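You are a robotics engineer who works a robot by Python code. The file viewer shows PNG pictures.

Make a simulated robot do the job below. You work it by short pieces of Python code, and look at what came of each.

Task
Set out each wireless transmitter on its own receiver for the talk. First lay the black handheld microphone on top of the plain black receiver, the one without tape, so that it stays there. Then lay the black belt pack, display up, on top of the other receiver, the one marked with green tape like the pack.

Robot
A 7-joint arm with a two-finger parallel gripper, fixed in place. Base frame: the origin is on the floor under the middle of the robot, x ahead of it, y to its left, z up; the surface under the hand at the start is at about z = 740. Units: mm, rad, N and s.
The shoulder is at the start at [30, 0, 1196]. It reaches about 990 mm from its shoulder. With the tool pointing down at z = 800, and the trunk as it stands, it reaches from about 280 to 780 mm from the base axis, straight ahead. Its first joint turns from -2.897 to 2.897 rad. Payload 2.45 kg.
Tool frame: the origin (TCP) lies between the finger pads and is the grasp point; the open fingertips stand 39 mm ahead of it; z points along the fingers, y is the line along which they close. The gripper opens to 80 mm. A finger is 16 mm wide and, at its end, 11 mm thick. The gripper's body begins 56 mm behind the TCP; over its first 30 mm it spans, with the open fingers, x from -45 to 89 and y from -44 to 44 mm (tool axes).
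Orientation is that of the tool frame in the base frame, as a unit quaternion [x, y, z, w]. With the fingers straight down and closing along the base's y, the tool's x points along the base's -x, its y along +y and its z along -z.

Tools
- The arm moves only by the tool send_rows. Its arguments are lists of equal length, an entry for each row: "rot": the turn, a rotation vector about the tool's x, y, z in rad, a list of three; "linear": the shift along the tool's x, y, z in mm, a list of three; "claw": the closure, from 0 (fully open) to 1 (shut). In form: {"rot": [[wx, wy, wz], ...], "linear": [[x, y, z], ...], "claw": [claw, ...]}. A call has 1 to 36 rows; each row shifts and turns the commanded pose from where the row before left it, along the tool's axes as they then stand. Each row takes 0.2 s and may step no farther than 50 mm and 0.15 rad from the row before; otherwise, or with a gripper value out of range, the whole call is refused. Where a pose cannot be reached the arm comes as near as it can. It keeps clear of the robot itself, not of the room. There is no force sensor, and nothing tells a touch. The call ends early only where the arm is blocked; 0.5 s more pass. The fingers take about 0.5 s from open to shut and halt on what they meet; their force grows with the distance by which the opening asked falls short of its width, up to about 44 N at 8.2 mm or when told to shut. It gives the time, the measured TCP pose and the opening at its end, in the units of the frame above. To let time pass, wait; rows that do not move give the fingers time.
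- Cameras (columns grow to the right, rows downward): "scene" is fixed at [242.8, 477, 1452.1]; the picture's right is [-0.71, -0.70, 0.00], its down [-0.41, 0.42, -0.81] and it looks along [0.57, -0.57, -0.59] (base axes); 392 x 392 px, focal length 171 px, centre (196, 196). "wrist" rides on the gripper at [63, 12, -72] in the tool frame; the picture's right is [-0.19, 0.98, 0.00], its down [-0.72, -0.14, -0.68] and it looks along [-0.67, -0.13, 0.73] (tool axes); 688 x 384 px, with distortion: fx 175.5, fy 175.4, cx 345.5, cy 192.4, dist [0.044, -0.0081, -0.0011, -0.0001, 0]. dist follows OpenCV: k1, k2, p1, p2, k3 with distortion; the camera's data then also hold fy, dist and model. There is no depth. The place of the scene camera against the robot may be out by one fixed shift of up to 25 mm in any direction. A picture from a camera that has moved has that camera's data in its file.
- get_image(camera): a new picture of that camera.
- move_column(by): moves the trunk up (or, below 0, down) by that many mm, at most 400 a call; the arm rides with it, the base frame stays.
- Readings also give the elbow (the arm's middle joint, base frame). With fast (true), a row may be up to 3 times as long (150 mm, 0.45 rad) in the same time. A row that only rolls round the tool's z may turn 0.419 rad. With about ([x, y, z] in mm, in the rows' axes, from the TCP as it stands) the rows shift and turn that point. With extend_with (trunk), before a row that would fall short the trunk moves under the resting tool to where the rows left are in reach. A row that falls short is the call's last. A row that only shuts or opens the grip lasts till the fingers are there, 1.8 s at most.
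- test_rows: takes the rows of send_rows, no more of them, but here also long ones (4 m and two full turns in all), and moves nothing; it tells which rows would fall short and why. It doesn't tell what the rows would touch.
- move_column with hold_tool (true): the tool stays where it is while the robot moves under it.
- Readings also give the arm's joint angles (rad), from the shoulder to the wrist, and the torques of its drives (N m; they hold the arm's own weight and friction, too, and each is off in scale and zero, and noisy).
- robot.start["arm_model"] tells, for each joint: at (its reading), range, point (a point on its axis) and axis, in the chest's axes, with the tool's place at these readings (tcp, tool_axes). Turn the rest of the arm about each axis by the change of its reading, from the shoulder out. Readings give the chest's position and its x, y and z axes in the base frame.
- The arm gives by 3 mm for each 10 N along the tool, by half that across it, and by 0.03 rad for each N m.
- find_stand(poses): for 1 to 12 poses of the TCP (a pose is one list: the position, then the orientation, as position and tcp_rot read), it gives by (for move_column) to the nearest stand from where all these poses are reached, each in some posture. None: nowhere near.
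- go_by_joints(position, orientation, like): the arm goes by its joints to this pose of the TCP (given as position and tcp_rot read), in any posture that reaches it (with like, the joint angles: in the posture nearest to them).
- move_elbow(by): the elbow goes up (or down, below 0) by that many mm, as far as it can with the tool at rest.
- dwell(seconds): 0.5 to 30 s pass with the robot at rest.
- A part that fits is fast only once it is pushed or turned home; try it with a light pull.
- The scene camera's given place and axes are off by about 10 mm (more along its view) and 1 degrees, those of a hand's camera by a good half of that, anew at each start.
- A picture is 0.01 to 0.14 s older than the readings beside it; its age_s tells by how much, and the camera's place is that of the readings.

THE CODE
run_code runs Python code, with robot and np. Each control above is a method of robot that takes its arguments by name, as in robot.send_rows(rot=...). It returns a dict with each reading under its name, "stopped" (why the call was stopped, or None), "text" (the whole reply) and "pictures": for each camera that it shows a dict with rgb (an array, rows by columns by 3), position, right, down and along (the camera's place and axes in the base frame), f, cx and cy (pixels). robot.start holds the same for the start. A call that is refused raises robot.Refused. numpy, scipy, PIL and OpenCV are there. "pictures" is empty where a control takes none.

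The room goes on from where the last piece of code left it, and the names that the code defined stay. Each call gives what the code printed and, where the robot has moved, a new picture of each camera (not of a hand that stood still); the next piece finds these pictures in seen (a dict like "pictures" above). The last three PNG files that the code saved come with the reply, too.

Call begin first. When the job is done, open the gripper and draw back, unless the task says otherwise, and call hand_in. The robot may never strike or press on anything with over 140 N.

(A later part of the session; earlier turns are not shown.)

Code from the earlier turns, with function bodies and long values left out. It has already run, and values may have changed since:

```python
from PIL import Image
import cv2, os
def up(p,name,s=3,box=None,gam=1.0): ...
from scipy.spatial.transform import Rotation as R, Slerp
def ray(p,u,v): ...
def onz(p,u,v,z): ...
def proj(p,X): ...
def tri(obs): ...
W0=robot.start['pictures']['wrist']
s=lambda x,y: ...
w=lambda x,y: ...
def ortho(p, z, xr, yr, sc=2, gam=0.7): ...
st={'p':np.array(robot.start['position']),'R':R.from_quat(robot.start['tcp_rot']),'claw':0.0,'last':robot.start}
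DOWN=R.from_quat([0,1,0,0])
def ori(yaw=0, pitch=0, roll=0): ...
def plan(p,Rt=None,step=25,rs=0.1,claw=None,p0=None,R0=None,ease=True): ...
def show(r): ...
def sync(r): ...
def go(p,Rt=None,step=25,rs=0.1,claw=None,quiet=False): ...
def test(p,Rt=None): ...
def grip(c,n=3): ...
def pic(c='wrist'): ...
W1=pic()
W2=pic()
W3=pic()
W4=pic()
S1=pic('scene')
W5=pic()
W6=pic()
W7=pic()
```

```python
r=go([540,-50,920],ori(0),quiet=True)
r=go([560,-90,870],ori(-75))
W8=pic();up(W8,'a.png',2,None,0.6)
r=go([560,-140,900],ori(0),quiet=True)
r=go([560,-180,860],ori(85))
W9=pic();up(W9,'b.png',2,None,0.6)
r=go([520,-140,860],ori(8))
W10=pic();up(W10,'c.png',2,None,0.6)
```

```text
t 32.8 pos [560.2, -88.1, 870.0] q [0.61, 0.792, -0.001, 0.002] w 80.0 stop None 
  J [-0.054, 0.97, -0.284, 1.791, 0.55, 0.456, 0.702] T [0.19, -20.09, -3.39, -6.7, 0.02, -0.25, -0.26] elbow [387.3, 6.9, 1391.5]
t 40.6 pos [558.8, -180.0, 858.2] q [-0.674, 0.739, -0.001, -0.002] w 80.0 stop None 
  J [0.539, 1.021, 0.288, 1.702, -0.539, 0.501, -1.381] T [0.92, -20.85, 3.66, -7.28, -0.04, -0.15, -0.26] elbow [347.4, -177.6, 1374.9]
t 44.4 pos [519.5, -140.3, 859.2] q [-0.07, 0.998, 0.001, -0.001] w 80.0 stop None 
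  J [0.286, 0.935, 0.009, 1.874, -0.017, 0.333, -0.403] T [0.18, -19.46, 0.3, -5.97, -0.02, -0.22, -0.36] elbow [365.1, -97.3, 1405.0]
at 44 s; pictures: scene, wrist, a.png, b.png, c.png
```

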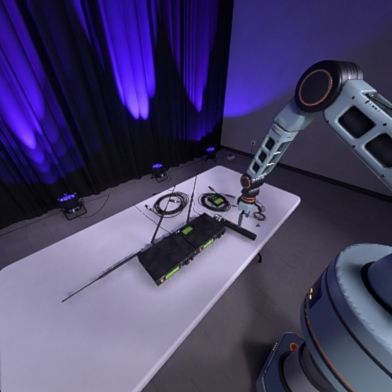

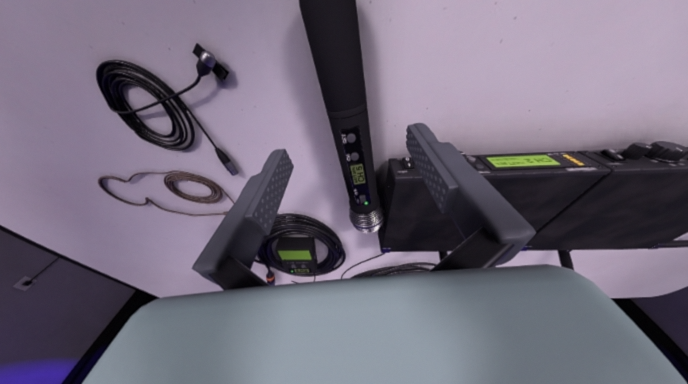

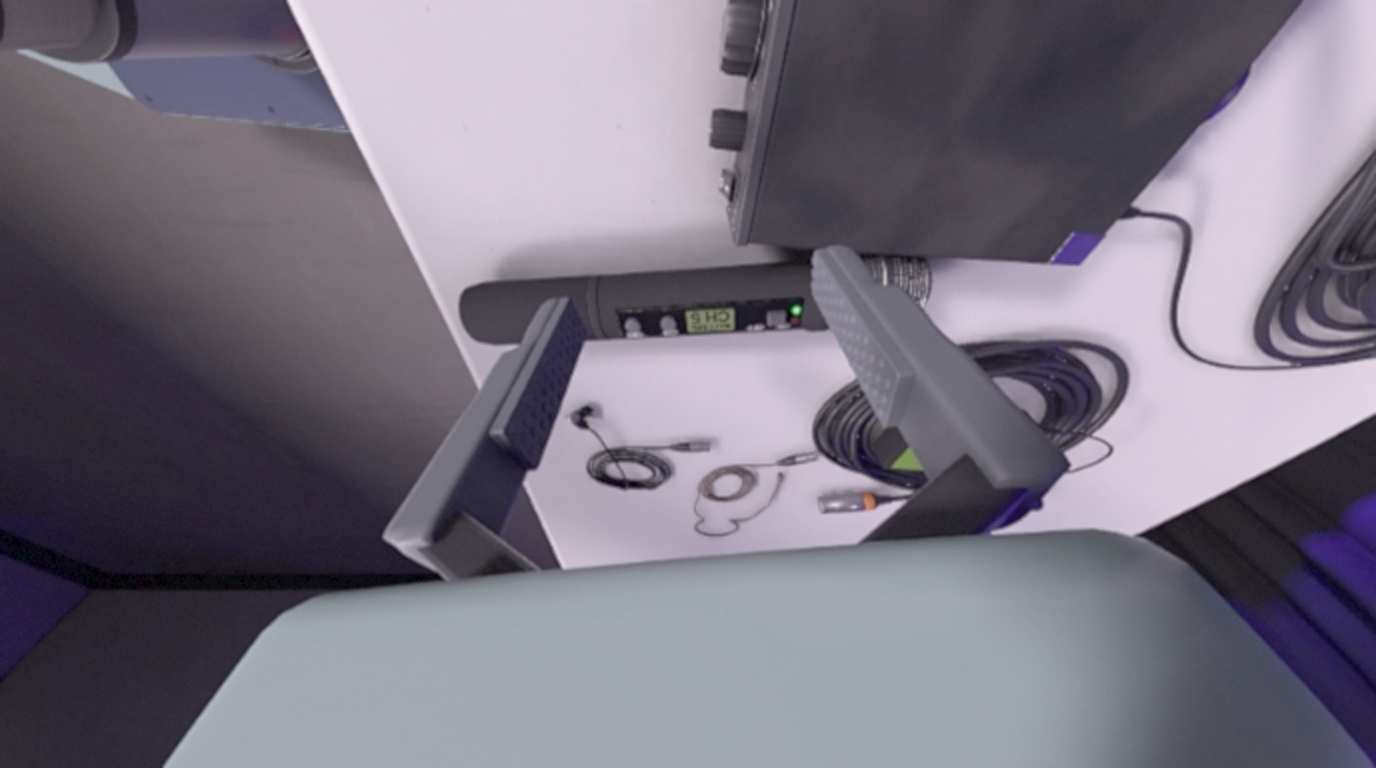

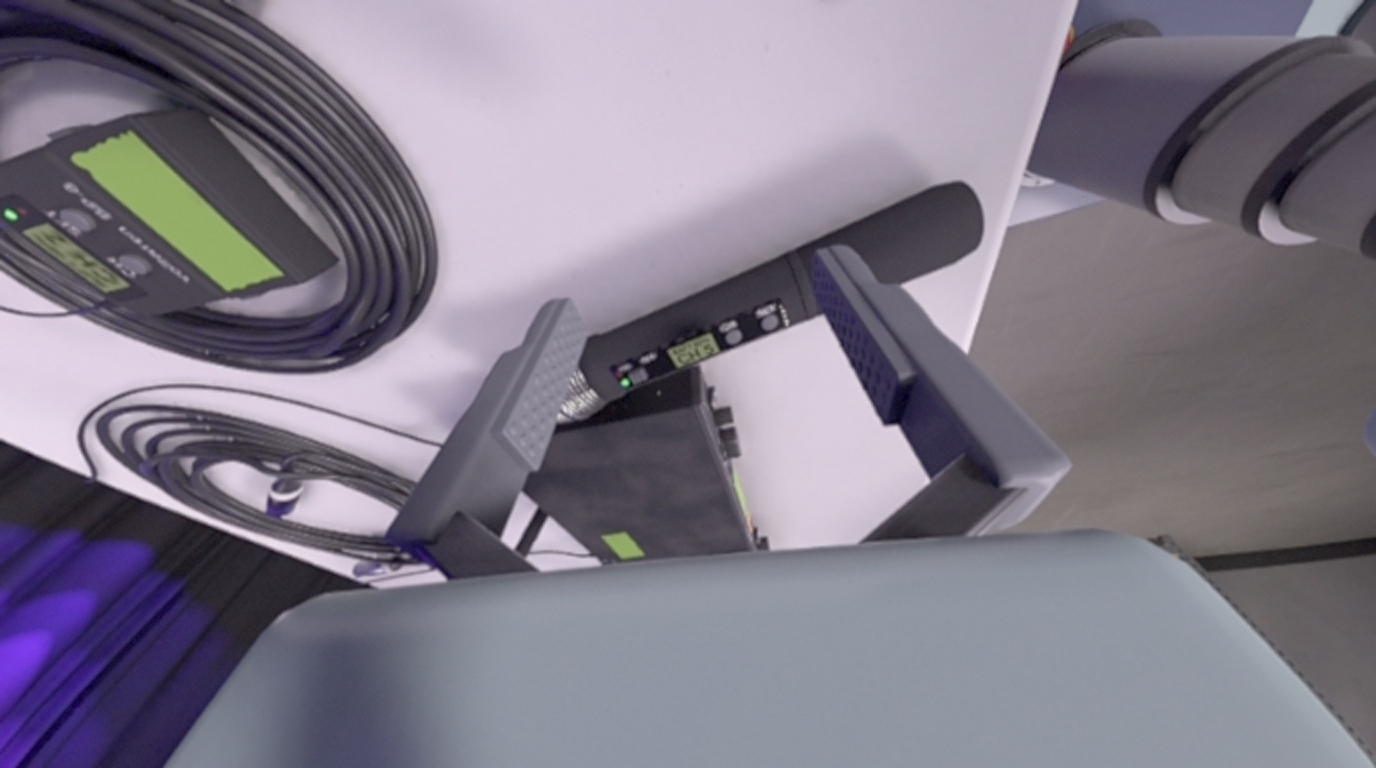

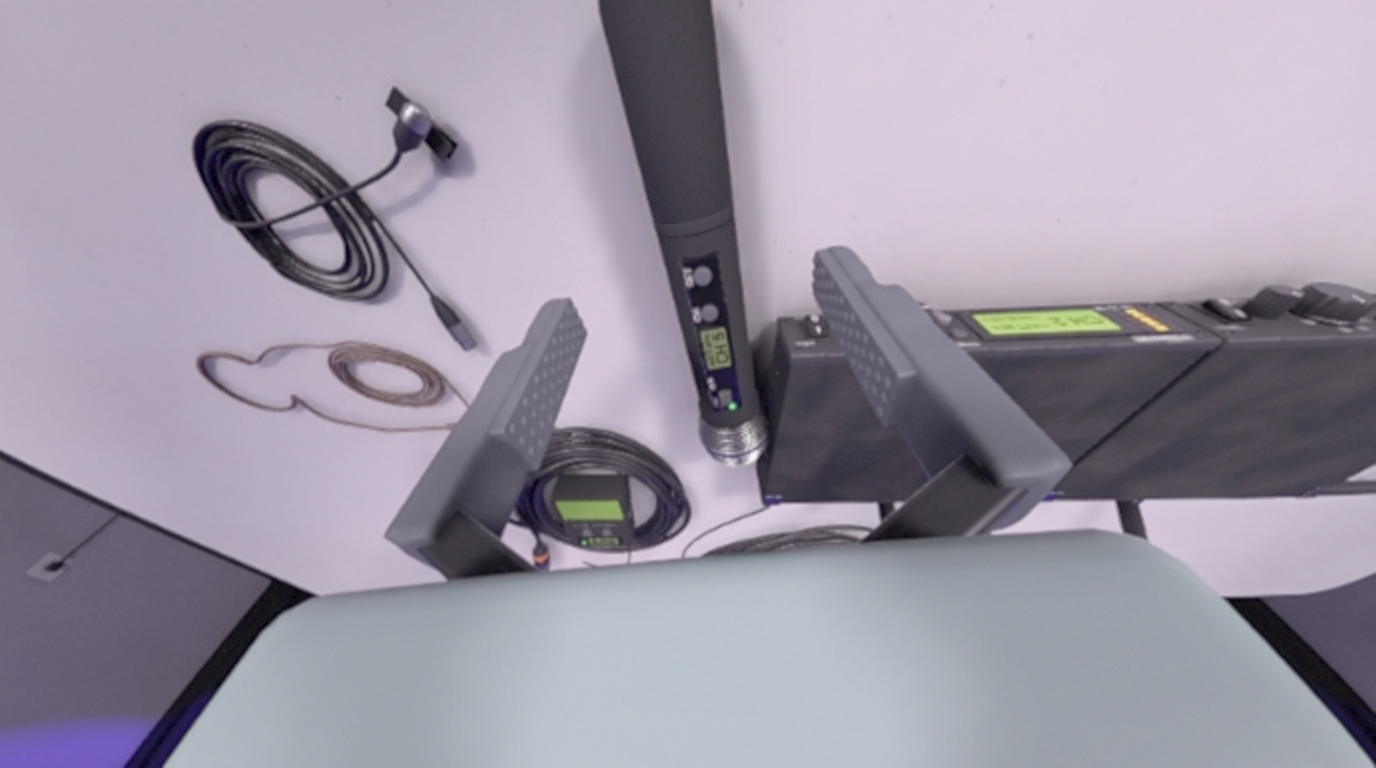

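```python
from scipy.optimize import least_squares
V=dict(W0=W0,W1=W1,W2=W2,W3=W3,W4=W4,W5=W5,W6=W6,W7=W7,W8=W8,W9=W9,W10=W10)
h=lambda x,y:((x+.5)/2-.5,(y+.5)/2-.5)
c2=lambda x,y:(230+(x+.5)/4-.5,(y+.5)/4-.5)
def gcent(p,u,v,r):
    a=p['rgb'].astype(float);g=a[...,1]-0.5*(a[...,0]+a[...,2])
    x0,y0=int(round(u)),int(round(v))
    s=g[max(0,y0-r):y0+r+1,max(0,x0-r):x0+r+1];s=np.clip(s-0.3*s.max(),0,0.4*s.max())
    yy,xx=np.mgrid[max(0,y0-r):y0+r+1,max(0,x0-r):x0+r+1]
    return ((s*xx).sum()/s.sum(),(s*yy).sum()/s.sum())
obs={}
obs['led']={k:gcent(V[k],*uv,3) for k,uv in dict(W1=h(745,368),W2=c2(567,628),W4=h(326,389),W5=h(520,506),W8=h(796,310),W9=h(625,383),W10=h(733,406)).items()}
obs['set']=dict(W1=h(713,283),W2=c2(449,262),W8=h(633,326),W9=h(769,323),W10=h(703,275))
obs['ch']=dict(W1=h(720,304),W2=c2(480,369),W8=h(669,324),W9=h(734,337),W10=h(710,312))
obs['tape']={k:gcent(V[k],*uv,r) for k,(uv,r) in dict(W0=(w(771,415),22),W2=((540,187),35),W3=(h(744,411),20),W4=(h(579,422),20),W5=(h(663,447),18),W6=(h(827,411),18),W7=(h(517,259),30),W9=(h(622,545),14)).items()}
obs['seamF']=dict(W1=h(1086,281),W3=h(794,299),W5=h(579,369),W6=h(688,389),W7=h(710,195),W10=h(1222,343))
obs['FL']=dict(W3=h(1133,241),W7=h(858,398),W5=h(747,74))
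obs['FR']=dict(W2=c2(685,476),W4=h(319,352),W8=h(738,244),W9=h(706,403),W6=h(711,514),W10=h(790,355))
obs['BR']=dict(W2=c2(675,882),W1=h(781,444),W3=h(596,452),W7=h(98,16),W8=h(1080,264),W10=h(765,504))
obs['BL']=dict(W5=h(935,260),W4=h(838,418),W7=h(720,466))
obs['speck']=dict(W2=c2(661,227),W8=h(619,127),W10=h(856,216))
obs['speck2']=dict(W3=h(958,75),W4=h(673,110),W5=h(482,141),W6=h(492,65))
obs['tip3']=dict(W3=h(1343,370),W4=h(1145,383),W7=h(816,544))
def corr(p,x):
    q=dict(p);M=np.stack([p['right'],p['down'],p['along']],1)
    u,_,vt=np.linalg.svd(M);M=u@vt
    q['position']=p['position']+M@x[:3];M2=M@R.from_rotvec(x[3:6]).as_matrix()
    q['right'],q['down'],q['along']=M2.T;return q
names=list(obs)
def fit():
    X0=[tri([(V[k],*uv) for k,uv in obs[n].items()])[0] for n in names]
    def res(x):
        C={k:corr(p,x) for k,p in V.items()};o=[]
        for i,n in enumerate(names):
            for k,uv in obs[n].items(): o+=list(proj(C[k],x[6+3*i:9+3*i])[0]-uv)
        return np.r_[o,x[:3]/8,x[3:6]/0.015]
    x0=np.r_[np.zeros(6),np.ravel(X0)]
    f=least_squares(res,x0,loss='soft_l1',x_scale=np.r_[1,1,1,.005,.005,.005,np.ones(len(x0)-6)])
    print('rms',np.sqrt(np.mean(res(x0)**2)),np.sqrt(np.mean(f.fun**2)),f.x[:3],np.degrees(f.x[3:6]))
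    for i,n in enumerate(names):
        print(n,X0[i],f.x[6+3*i:9+3*i],[np.round(np.linalg.norm(proj(corr(V[k],f.x),f.x[6+3*i:9+3*i])[0]-uv),1).item() for k,uv in obs[n].items()])
    return f.x[:6]
cx=fit()
```

```text
rms 9.195400409865139 10.14373203964113 [-0.2  4.5  2.6] [0.1 0.3 0.4]
led [ 612.7 -120.3  783.1] [ 615.3 -119.4  785.1] [0.8, 0.3, 0.4, 0.8, 0.6, 0.6, 0.4]
set [ 529.9 -134.7  776.2] [ 532.1 -134.   783.8] [0.8, 0.4, 0.7, 0.4, 0.1]
ch [ 549.2 -131.9  776.3] [ 550.6 -131.3  784.4] [0.3, 0.4, 0.2, 0.6, 0.1]
tape [701.1  75.  781. ] [701.9  75.8 785.4] [1.3, 1.1, 0.3, 1.5, 0.1, 0.6, 1.1, 0.7]
seamF [586.2 124.7 778.4] [588.3 125.6 784.2] [0.8, 1.1, 3.1, 1.2, 0.6, 0.7]
FL [589.4 340.6 775.5] [591.5 336.7 785.8] [1.8, 1.4, 0.7]
FR [576.6 -88.7 780.8] [580.3 -88.7 783.6] [2.1, 0.4, 0.5, 3.4, 2.5, 0.3]
BR [731.2 -90.1 784.2] [736.  -89.9 784.9] [0.5, 0.5, 0.7, 0.2, 0.8, 0.1]
BL [747.1 336.4 779.1] [745.3 334.2 786.9] [0.2, 1.0, 0.7]
speck [527.7 -62.9 729.3] [546.9 -63.3 673. ] [9.3, 26.0, 28.0]
speck2 [490.5 256.8 722.1] [484.8 226.4 742.2] [0.8, 0.7, 1.1, 105.6]
tip3 [781.2 630.9 755.4] [777.5 619.4 767.4] [0.4, 0.3, 0.5]
at 44 s; pictures: none, as the robot has not moved
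```

```python
obs['speck']=dict(W2=c2(661,227),W10=h(856,216));del obs['speck'];del obs['speck2']['W6']
names=list(obs);cx=fit()
C={k:corr(p,cx) for k,p in V.items()}
# mic outline rays in handle: distance to axis == radius
edges=[('W2',c2(275,5)),('W2',c2(490,5)),('W2',c2(345,195)),('W2',c2(512,115)),('W2',c2(420,400)),('W2',c2(568,370)),
('W10',h(601,5)),('W10',h(712,5)),('W10',h(660,240)),('W10',h(735,225)),
('W8',h(640,273)),('W8',h(740,267)),('W8',h(700,335)),('W8',h(600,340)),('W8',h(520,281)),
('W9',h(700,291)),('W9',h(780,257)),('W9',h(900,203)),('W9',h(760,341)),('W9',h(930,272)),
('W1',h(645,160)),('W1',h(697,130)),('W3',h(315,175)),('W3',h(375,152)),('W4',h(100,222)),('W4',h(180,214))]
def dist_axis(x,k,uv):
    A=np.array([450,x[0],x[1]]);B=np.array([620,x[2],x[3]]);a=(B-A)/np.linalg.norm(B-A)
    o,d=ray(C[k],*uv);n=np.cross(a,d);n/=np.linalg.norm(n);return abs((o-A)@n)
f=least_squares(lambda x:[dist_axis(x,k,uv)-x[4] for k,uv in edges],[-145,760,-120,765,17],loss='soft_l1')
print(f.x,f.fun)
MA=np.array([450,f.x[0],f.x[1]]);MB=np.array([620,f.x[2],f.x[3]]);ma=(MB-MA)/np.linalg.norm(MB-MA)
print('yaw',np.degrees(np.arctan2(ma[1],ma[0])),'pitch',np.degrees(np.arcsin(ma[2])))
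Image.fromarray(np.hstack([ortho(C[k],763,(400,750),(-200,-60),2.5,0.6) for k in ['W1','W2','W8','W9']])).save('a.png')
Image.fromarray(np.hstack([ortho(C[k],785,(550,800),(-110,380),1.5,0.6) for k in ['W3','W5']])).save('b.png')
# finger positions
pp=C['W10'];Rt=R.from_quat(st['last']['tcp_rot']);P=np.array(st['last']['position'])
im=cv2.resize(pp['rgb'],None,fx=2,fy=2,interpolation=cv2.INTER_CUBIC)
for t in [(8,40,39),(-8,40,39),(8,-40,39),(-8,-40,39),(0,0,0),(0,0,39),(8,40,0),(-8,40,0),(8,-40,0),(-8,-40,0)]:
    uv=proj(pp,P+Rt.apply(t))[0]*2+.5;cv2.circle(im,(int(uv[0]),int(uv[1])),2,(255,0,0),-1)
Image.fromarray(im[150:600,350:1100]).resize((1500,900)).save('c.png')
```

```text
rms 1.9947876887308016 0.7098203560984556 [-0.3  4.1  3.1] [0.  0.3 0.4]
led [ 612.7 -120.3  783.1] [ 615.2 -119.6  784.7] [0.8, 0.3, 0.4, 0.9, 0.9, 0.5, 0.3]
set [ 529.9 -134.7  776.2] [ 532.2 -134.1  783.4] [0.8, 0.3, 1.0, 0.3, 0.1]
ch [ 549.2 -131.9  776.3] [ 550.6 -131.5  783.9] [0.3, 0.4, 0.4, 0.4, 0.1]
tape [701.1  75.  781. ] [701.9  75.5 784.8] [1.3, 1.0, 0.3, 1.4, 0.2, 0.8, 0.9, 0.7]
seamF [586.2 124.7 778.4] [588.5 125.4 783.5] [0.9, 1.2, 2.9, 1.0, 0.7, 0.7]
FL [589.4 340.6 775.5] [591.5 336.5 785.1] [1.7, 1.4, 0.6]
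FR [576.6 -88.7 780.8] [580.2 -88.9 783.2] [2.2, 0.5, 0.7, 3.2, 2.6, 0.4]
BR [731.2 -90.1 784.2] [736.2 -90.2 784.1] [0.5, 0.4, 0.8, 0.1, 0.6, 0.2]
BL [747.1 336.4 779.1] [745.2 333.9 786.3] [0.2, 1.0, 0.5]
speck2 [479.5 225.3 738.3] [484.8 225.6 742.2] [0.6, 0.8, 1.1]
tip3 [781.2 630.9 755.4] [777.8 619.3 766.5] [0.4, 0.3, 0.4]
[-146.1  758.8 -120.9  767.3   17.8] [-0.   0.5 -0.5  0.2 -0.9  0.2 -0.4  0.3  0.1 -0.3 -0.1 -0.4  0.3  0.4
 -0.6  1.4  0.1 -0.6  0.6  0.3  1.1 -1.1  0.3 -0.6 -5.8  3. ]
yaw 8.445677722337935 pitch 2.8159465597794076
at 44 s; pictures: a.png, b.png, c.png
```

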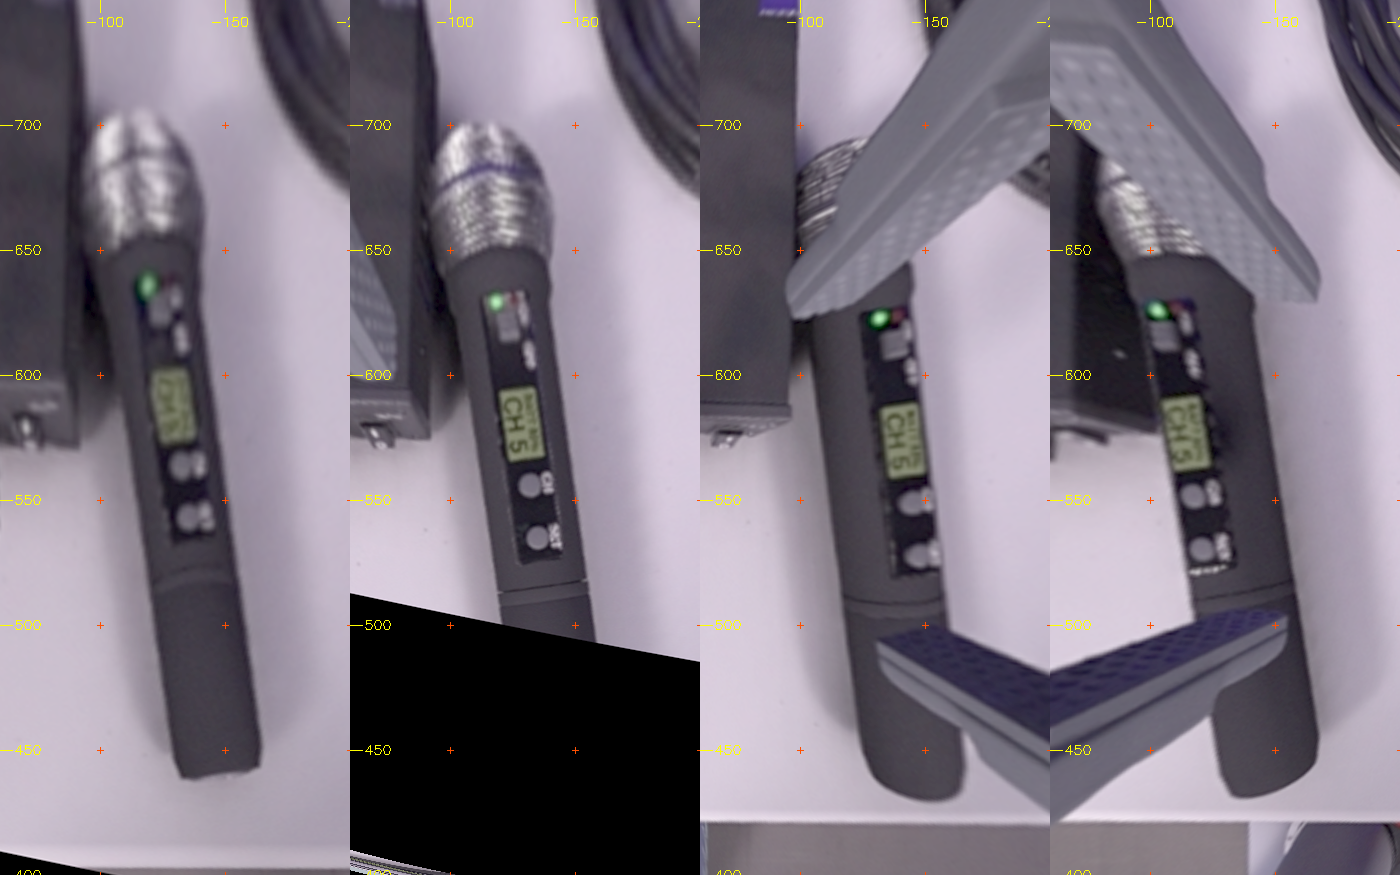

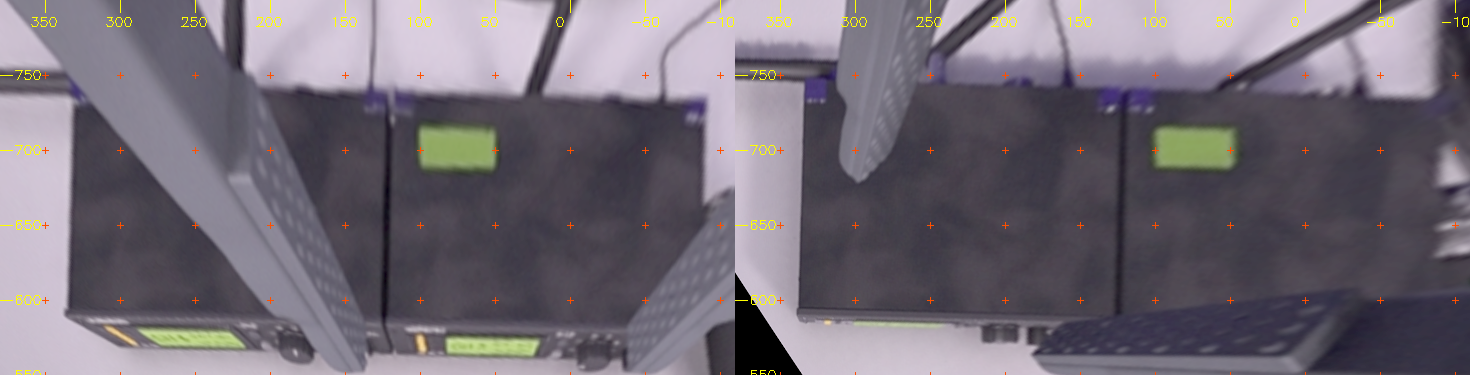

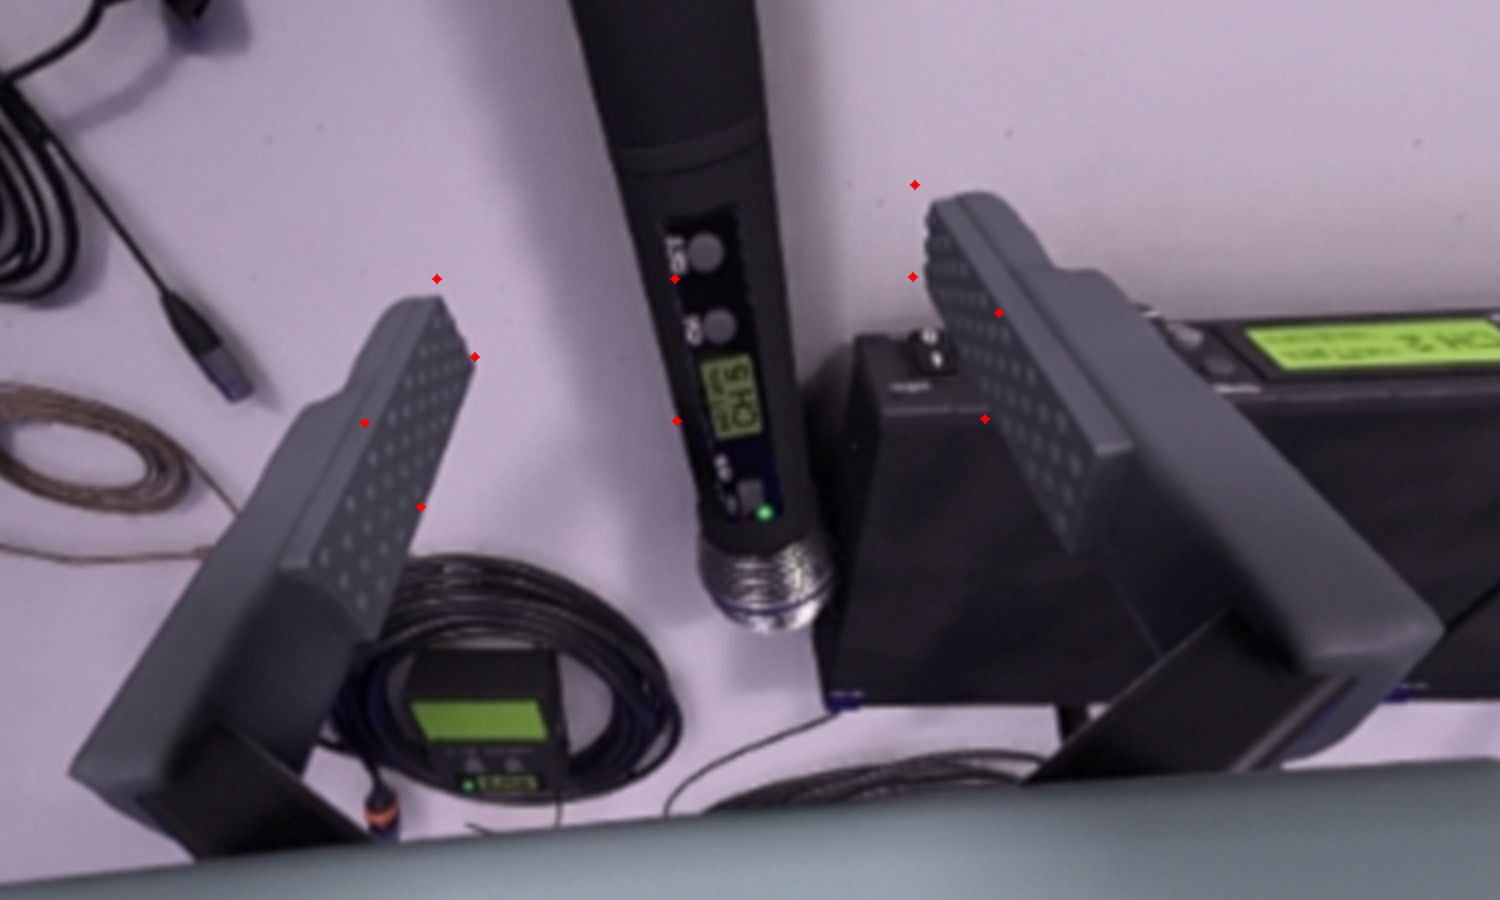

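```python
def cp(): return corr(pic(),cx)
def pose(r=None):
    r=r or st['last'];return np.array(r['position']),R.from_quat(r['tcp_rot'])
def overlay(pp,name,tool=[],base=[],s=2,box=None,gam=0.6):
    P,Rt=pose()
    a=(255*(pp['rgb']/255.)**gam).astype(np.uint8)
    im=cv2.resize(a,None,fx=s,fy=s,interpolation=cv2.INTER_CUBIC)
    for X,col in [(P+Rt.apply(t),(255,0,0)) for t in tool]+[(b,(0,255,255)) for b in base]:
        uv=(proj(pp,X)[0]+.5)*s-.5;cv2.circle(im,(int(round(uv[0])),int(round(uv[1]))),2,col,-1)
    if box: im=im[box[1]*s:box[3]*s,box[0]*s:box[2]*s]
    Image.fromarray(im).save(name)
GX=560;GY=-146.1+(GX-450)*25.2/170
r=go([GX,GY,845],ori(8.4))
r=grip(0.3)
P1=cp();wd=r['gripper_width']/2
overlay(P1,'a.png',tool=[(a,b*wd,c) for a in(8,-8) for b in (1,-1) for c in (0,39)],base=[MA+ma*t for t in range(0,240,20)],s=4,box=(200,20,520,280))
```

```text
t 46.0 pos [557.7, -127.5, 843.9] q [-0.071, 0.998, 0.001, -0.001] w 80.0 stop None 
  J [0.244, 1.007, 0.005, 1.744, -0.01, 0.394, -0.372] T [-0.24, -20.74, 0.54, -6.69, 0.08, -0.22, -0.25] elbow [383.0, -89.6, 1380.4]
t 47.1 pos [557.3, -128.2, 846.2] q [-0.075, 0.997, 0.001, -0.001] w 56.0 stop None 
  J [0.246, 1.005, 0.007, 1.744, -0.014, 0.394, -0.379] T [0.3, -21.06, 0.14, -6.75, 0.06, -0.29, -0.26] elbow [384.4, -88.2, 1378.5]
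at 47 s; pictures: scene, wrist, a.png
```

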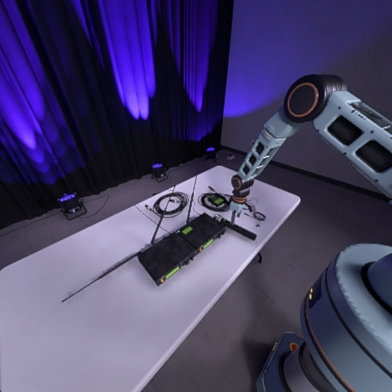

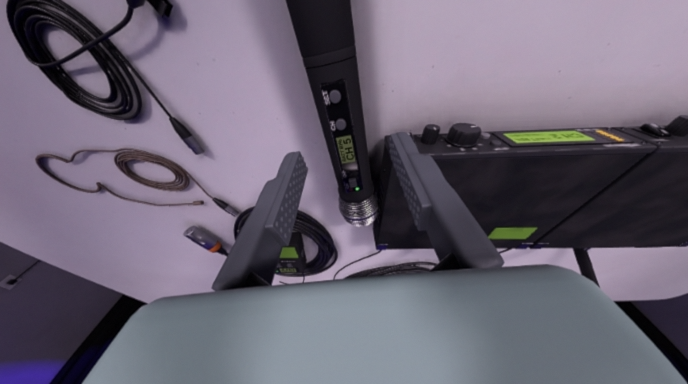

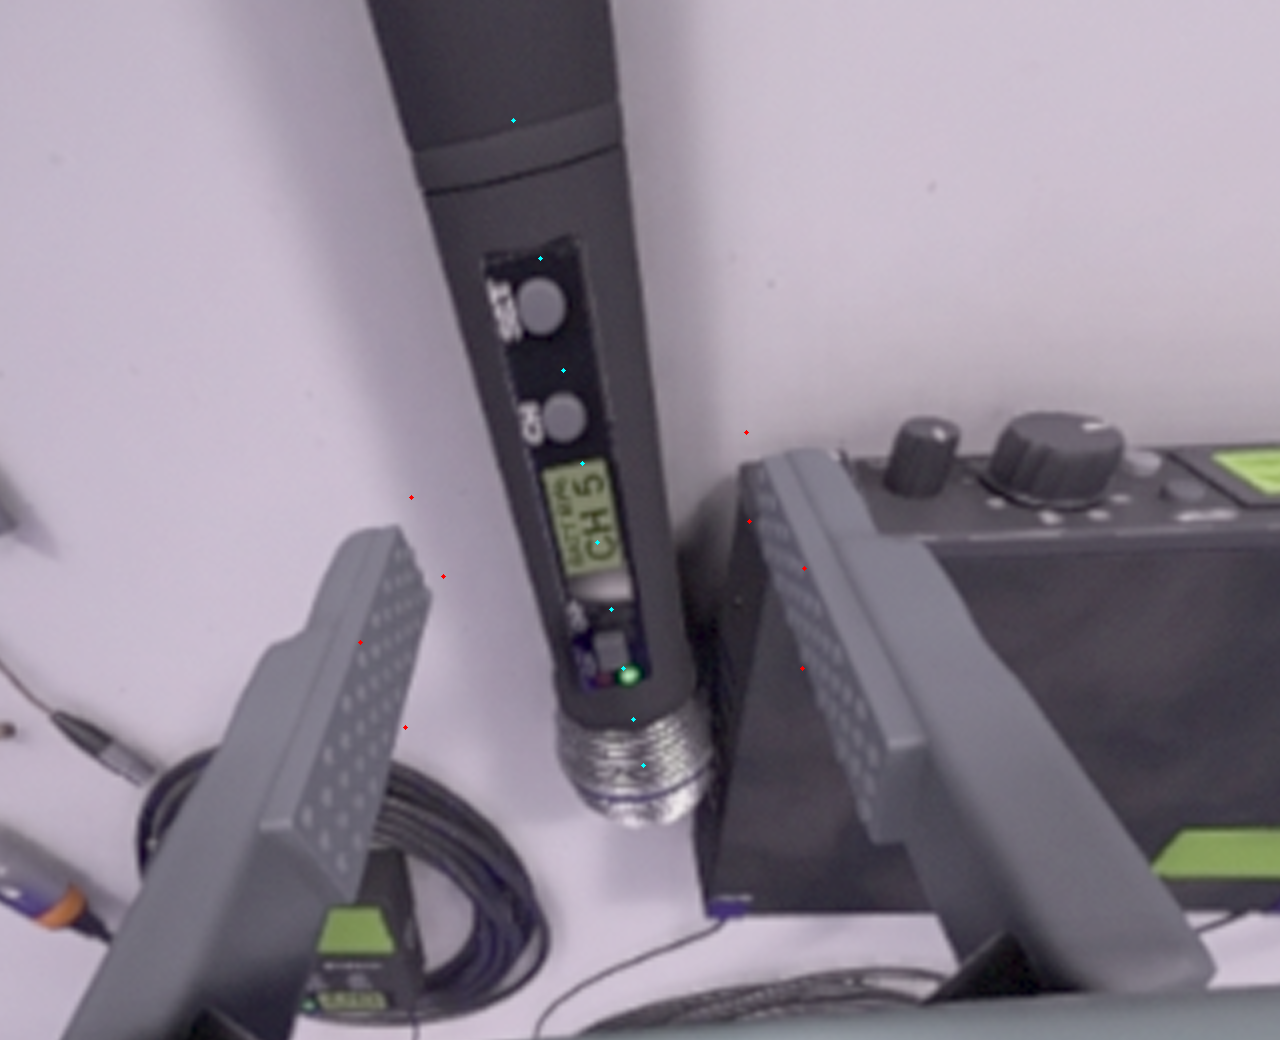

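```python
ims=[];FP={}
for c in (0.0,0.3,0.55,0.8,1.0):
    r=grip(c,4);p=cp();FP[c]=(p,r)
    a=(255*(p['rgb'][100:260,260:440]/255.)**0.6).astype(np.uint8);ims.append(cv2.resize(a,None,fx=3,fy=3,interpolation=cv2.INTER_CUBIC))
ims.append(ims[0]*0)
Image.fromarray(np.vstack([np.hstack(ims[:3]),np.hstack(ims[3:])])).save('a.png')
r=grip(0.3,4)
```

```text
t 48.5 pos [557.6, -128.2, 845.7] q [-0.075, 0.997, 0.001, -0.002] w 79.9 stop None 
  J [0.246, 1.007, 0.007, 1.742, -0.014, 0.396, -0.379] T [0.25, -21.15, 0.23, -6.33, 0.03, -0.24, -0.34] elbow [381.5, -86.3, 1378.6]
t 49.9 pos [557.0, -129.7, 845.2] q [-0.075, 0.997, 0.001, -0.002] w 56.2 stop None 
  J [0.246, 1.007, 0.007, 1.742, -0.014, 0.398, -0.379] T [-0.1, -20.88, 0.02, -6.41, 0.08, -0.26, -0.29] elbow [384.4, -85.3, 1381.4]
t 51.3 pos [557.3, -129.7, 844.7] q [-0.075, 0.997, 0.001, -0.002] w 35.8 stop None 
  J [0.246, 1.009, 0.007, 1.74, -0.014, 0.398, -0.379] T [0.22, -21.1, 0.01, -6.42, 0.04, -0.27, -0.28] elbow [380.8, -88.2, 1378.3]
t 52.7 pos [558.0, -129.3, 844.6] q [-0.075, 0.997, 0.001, -0.002] w 15.7 stop None 
  J [0.244, 1.007, 0.007, 1.742, -0.014, 0.398, -0.377] T [0.36, -21.1, 0.25, -6.55, 0.02, -0.28, -0.31] elbow [382.8, -88.5, 1379.2]
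t 54.1 pos [558.3, -129.3, 844.1] q [-0.075, 0.997, 0.001, -0.002] w 0.0 stop None 
  J [0.244, 1.009, 0.007, 1.74, -0.014, 0.398, -0.377] T [0.16, -20.99, 0.31, -6.7, 0.04, -0.26, -0.29] elbow [382.3, -84.7, 1378.1]
t 55.7 pos [557.7, -129.4, 844.3] q [-0.075, 0.997, -0.002, -0.001] w 55.3 stop None 
  J [0.241, 1.005, 0.003, 1.745, -0.014, 0.391, -0.374] T [0.3, -20.86, 0.13, -6.28, 0.04, -0.24, -0.3] elbow [384.5, -83.5, 1378.2]
at 56 s; pictures: scene, wrist, a.png
```

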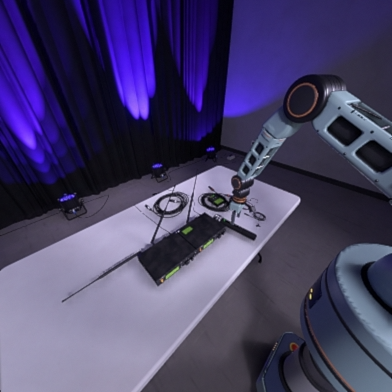

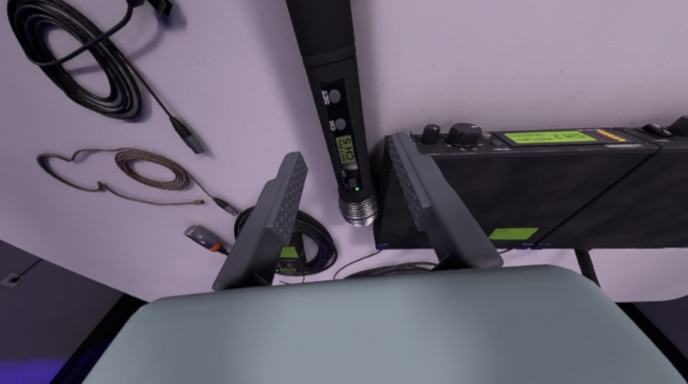

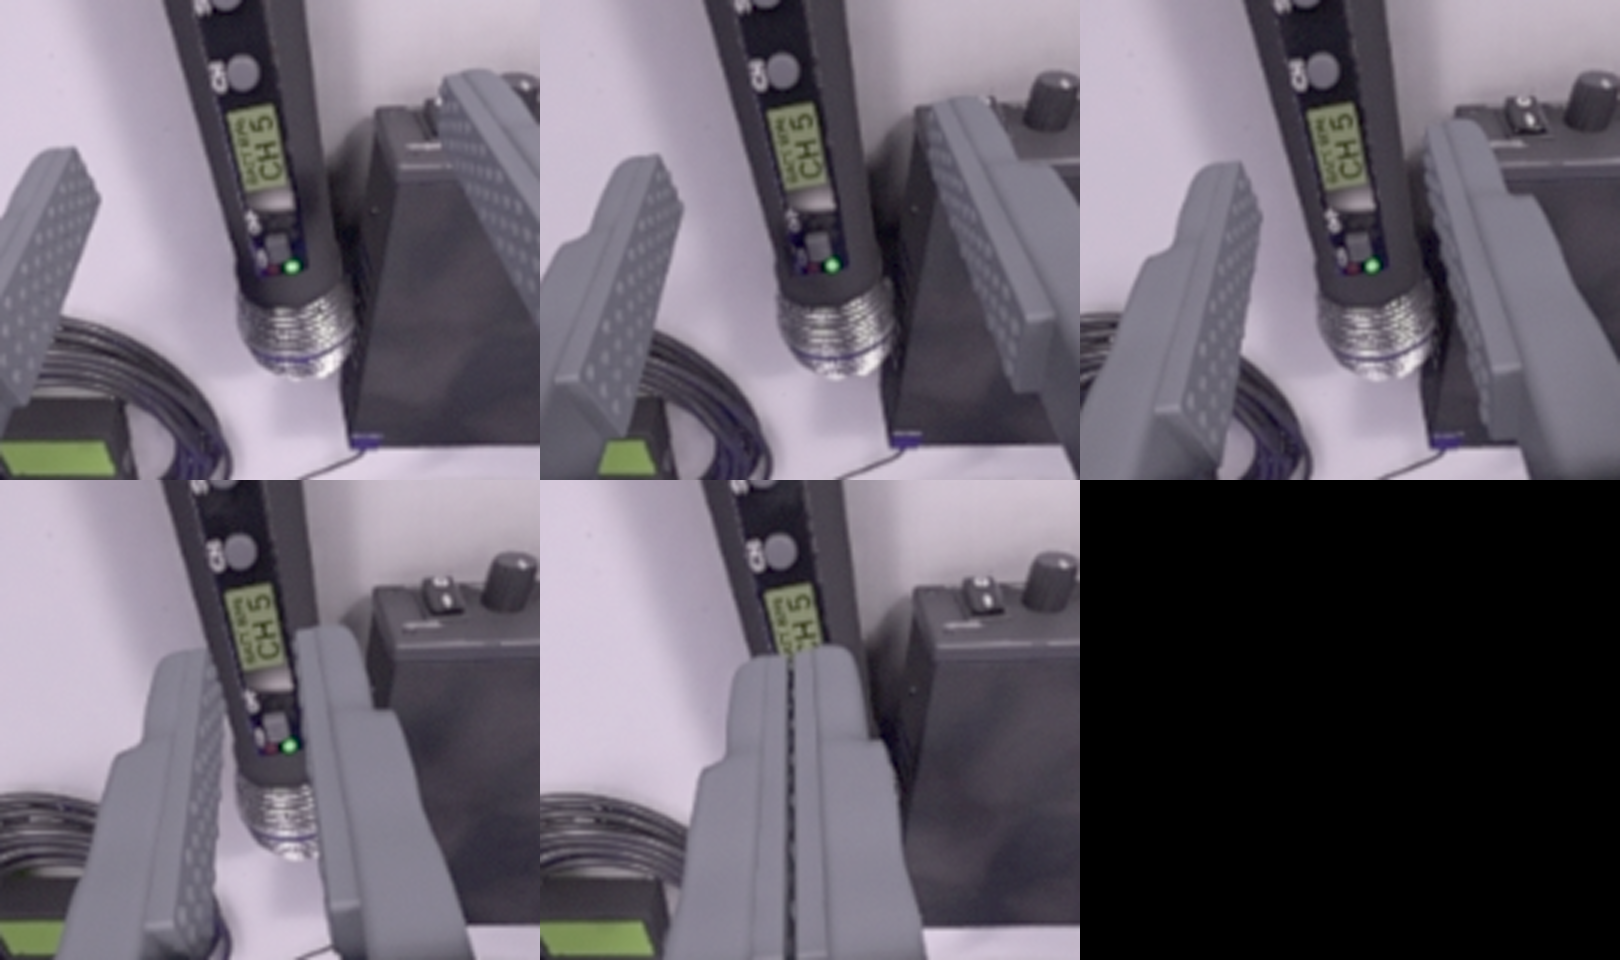

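```python
def intool(p,r,u,v,xplane):
    P,Rt=pose(r);o,d=ray(p,u,v);o=Rt.inv().apply(o-P);d=Rt.inv().apply(d);return o+d*(xplane-o[0])/d[0]
tips={0.0:[(75,149),(443,77)],0.3:[(658-540,156),(933-540,104)],0.55:[(1241-1080,163),(1427-1080,129)],0.8:[(209,651-480),(299,632-480)],1.0:[(786-540,656-480),(794-540,654-480)]}
for c,l in tips.items():
    print(c,[intool(*FP[c],260+(x+.5)/3-.5,100+(y+.5)/3-.5,8) for x,y in l])
P,Rt=pose(FP[0.3][1]);print(Rt.inv().apply(FP[0.3][0]['position']-P))
```

```text
0.0 [array([  8. , -39.8,  35.6]), array([ 8. , 40.2, 36. ])]
0.3 [array([  8. , -25.5,  26.4]), array([ 8. , 30.6, 26.4])]
0.55 [array([  8. , -15.5,  20.4]), array([ 8. , 21. , 20.2])]
0.8 [array([ 8. , -5.7, 13.3]), array([ 8. , 11.4, 14.2])]
1.0 [array([8. , 1.5, 9.4]), array([8. , 2.9, 9.6])]
[ 57.5  13.1 -71.4]
at 56 s; pictures: none, as the robot has not moved
```

```python
def tipz(w): return 39-0.33*(80-w)
def fing(w): return [(a,b*w/2,tipz(w)-c) for a in(8,-8) for b in (1,-1) for c in (0,20)]
r=grip(0.37)
r=go([GX,GY,795],ori(8.4),step=12)
P2=cp()
overlay(P2,'a.png',tool=fing(r['gripper_width']),base=[MA+ma*t for t in range(0,240,20)],s=4,box=(200,0,520,280))
```

```text
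t 56.9 pos [558.2, -129.4, 844.1] q [-0.075, 0.997, -0.002, -0.001] w 50.6 stop None 
  J [0.239, 1.007, 0.003, 1.744, -0.014, 0.393, -0.374] T [0.45, -20.81, 0.14, -6.49, 0.04, -0.24, -0.3] elbow [385.6, -84.6, 1380.2]
t 58.9 pos [558.8, -129.7, 794.7] q [-0.075, 0.997, -0.001, -0.001] w 50.6 stop None 
  J [0.241, 1.117, 0.003, 1.686, -0.017, 0.339, -0.374] T [0.63, -21.34, 0.49, -6.1, 0.01, -0.35, -0.31] elbow [401.9, -93.8, 1337.1]
at 59 s; pictures: scene, wrist, a.png
```

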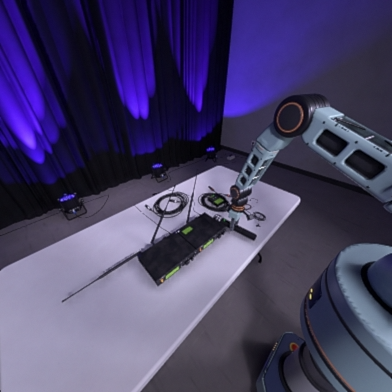

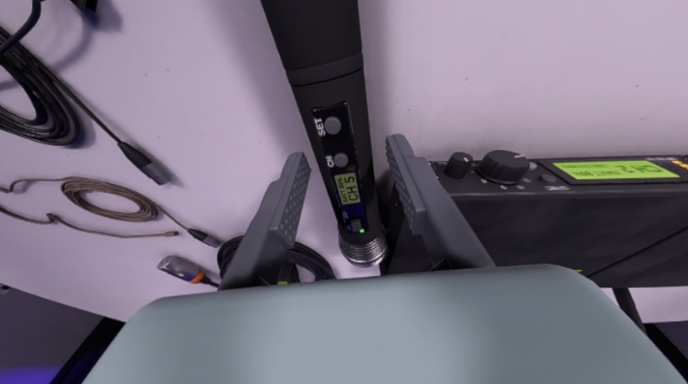

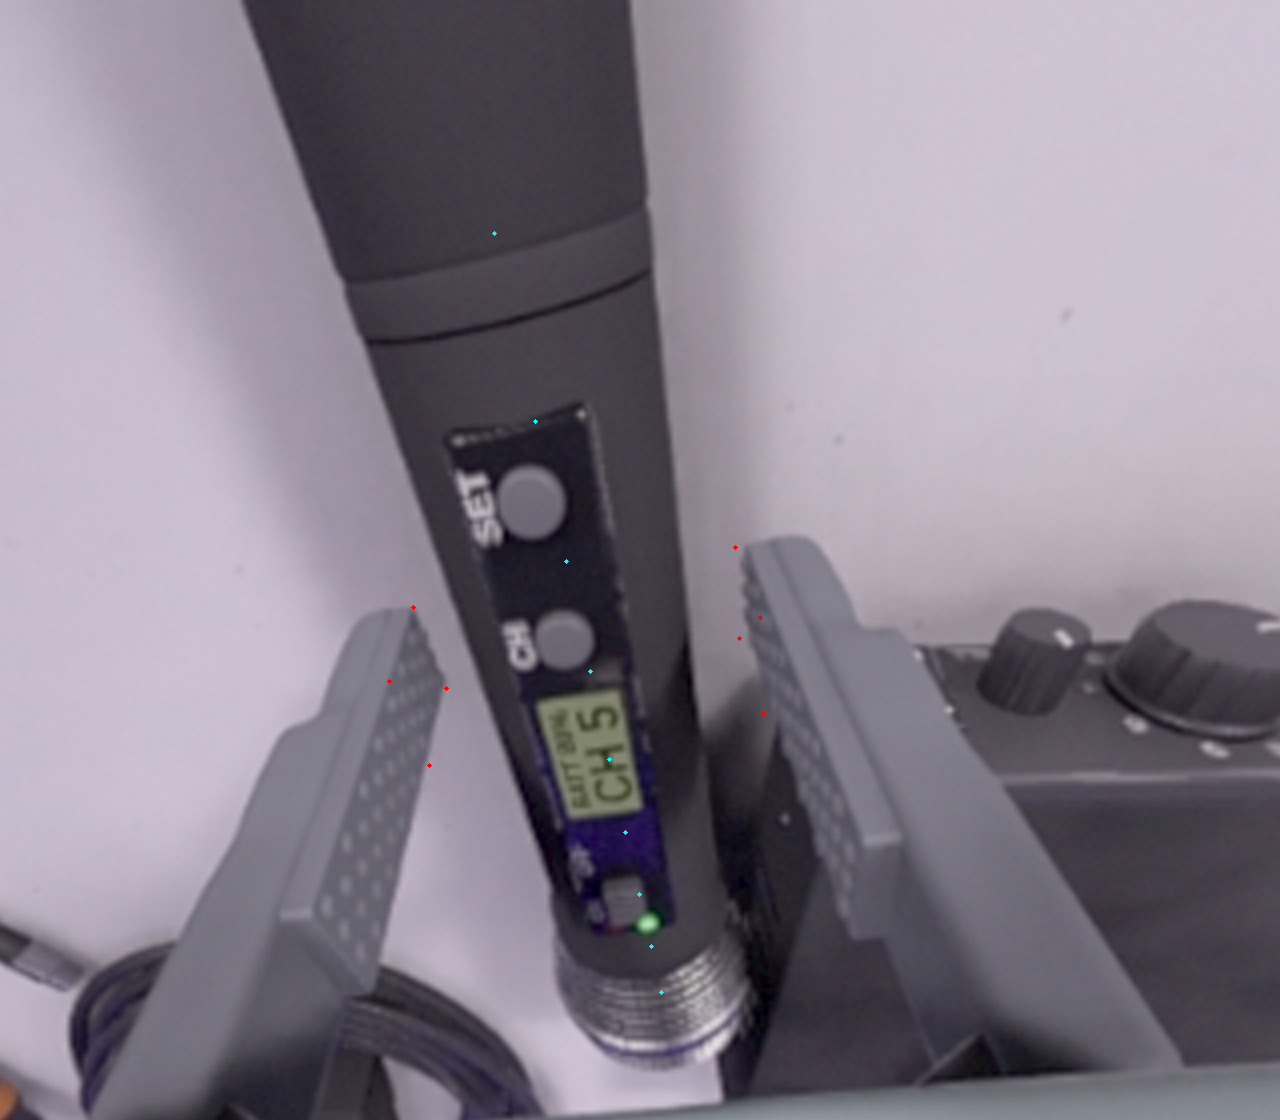

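```python
r=go([GX,GY-1,774.5],ori(8.4),step=7)
P3=cp()
overlay(P3,'a.png',tool=fing(r['gripper_width']),s=4,box=(200,0,520,280))
```

```text
t 60.5 pos [558.4, -129.0, 772.6] q [-0.075, 0.997, -0.001, -0.001] w 50.6 stop None 
  J [0.241, 1.164, 0.003, 1.655, -0.017, 0.323, -0.372] T [0.61, -21.53, 0.36, -6.01, 0.04, -0.34, -0.27] elbow [408.8, -91.4, 1321.8]
at 61 s; pictures: scene, wrist, a.png
```

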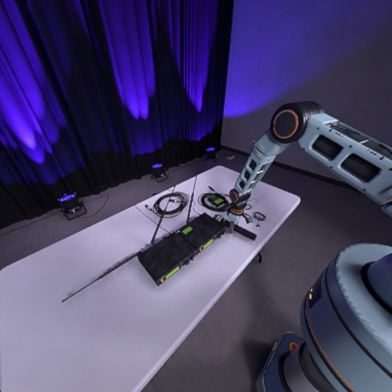

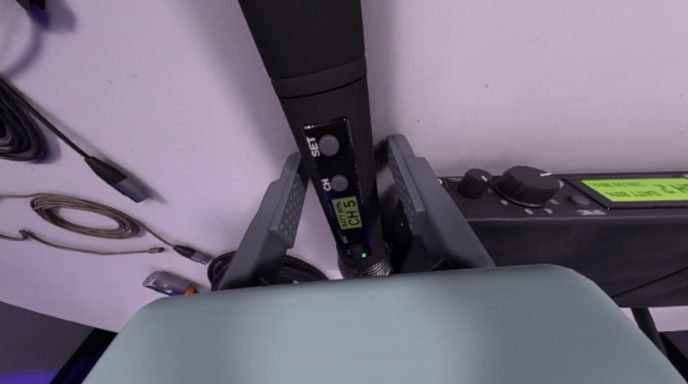

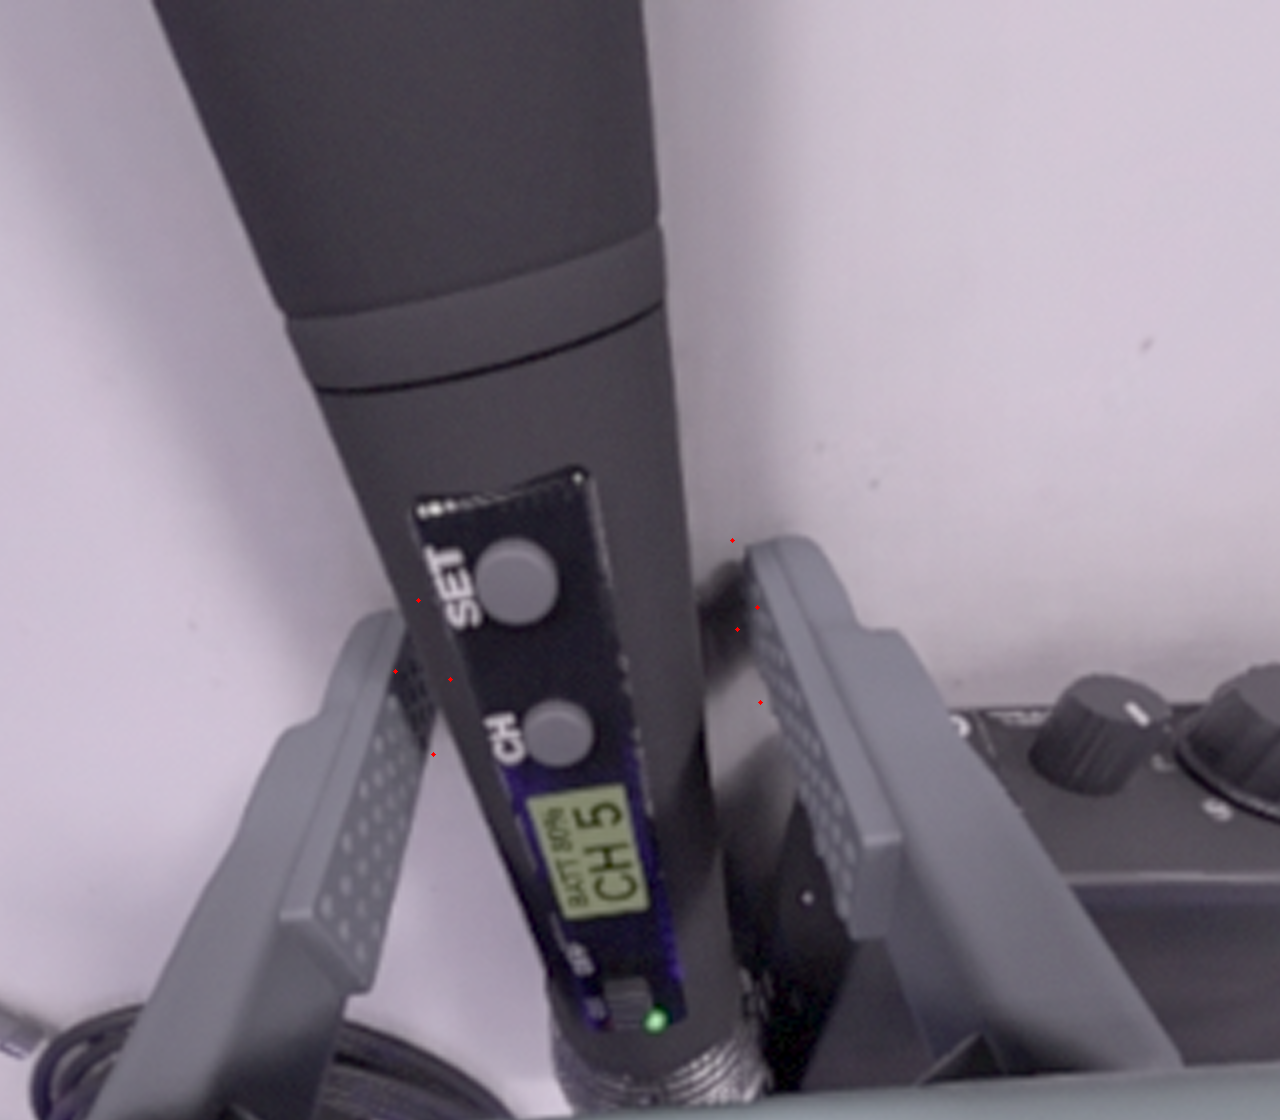

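```python
c4=lambda x,y:(200+(x+.5)/4-.5,(y+.5)/4-.5)
r=st['last'];P,Rt=pose(r)
print('tips',intool(P3,r,*c4(412,610),8),intool(P3,r,*c4(747,547),8))
def handle_in_tool(pp,r,pts,rad=17.8):
    P,Rt=pose(r)
    def res(x):
        A=np.array([0,x[0],x[1]]);a=np.array([-1,x[2],x[3]]);a/=np.linalg.norm(a);o_=[]
        for uv in pts:
            o,d=ray(pp,*uv);o=Rt.inv().apply(o-P);d=Rt.inv().apply(d);n=np.cross(a,d);n/=np.linalg.norm(n);o_.append(abs((o-A)@n)-rad)
        return o_
    f=least_squares(res,[0,12,0,0]);return f.x[:2],np.degrees(f.x[2:]),f.fun
print(handle_in_tool(P3,r,[c4(*q) for q in [(155,3),(641,3),(335,430),(673,400),(460,750),(700,640),(520,900),(715,830)]]))
```

```text
tips [  8.  -25.7  26.2] [ 8.  27.  26.1]
(array([-0.8,  6.9]), array([-0.5, -1.6]), array([ 0.2,  0. , -0.3, -0.2,  0.1,  0.3,  0. , -0.1]))
at 61 s; pictures: none, as the robot has not moved
```

```python
r=go([GX+0.2,GY-2.4,774.5],ori(8.4),step=7)
cl=[0.42,0.46,0.5,0.53,0.56,0.59,0.62,0.66,0.7,0.75,0.75]
r=robot.send_rows(rot=[[0,0,0]]*len(cl),linear=[[0,0,0]]*len(cl),claw=cl);st['claw']=0.75;st['last']=r;show(r)
P4=cp();R4=r
overlay(P4,'a.png',s=4,box=(200,0,520,280))
```

```text
t 61.1 pos [559.5, -131.3, 774.4] q [-0.075, 0.997, -0.001, -0.001] w 50.6 stop None 
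  J [0.244, 1.164, 0.003, 1.655, -0.019, 0.325, -0.374] T [0.93, -22.0, 0.58, -5.64, -0.02, -0.35, -0.34] elbow [407.7, -92.2, 1319.3]
t 64.5 pos [560.0, -131.3, 774.0] q [-0.073, 0.997, 0.001, -0.001] w 36.8 stop None 
  J [0.248, 1.166, 0.007, 1.651, -0.017, 0.328, -0.375] T [1.22, -23.12, 0.74, -5.98, 0.03, -0.47, -0.33] elbow [406.3, -94.2, 1319.5]
at 65 s; pictures: scene, wrist, a.png
```

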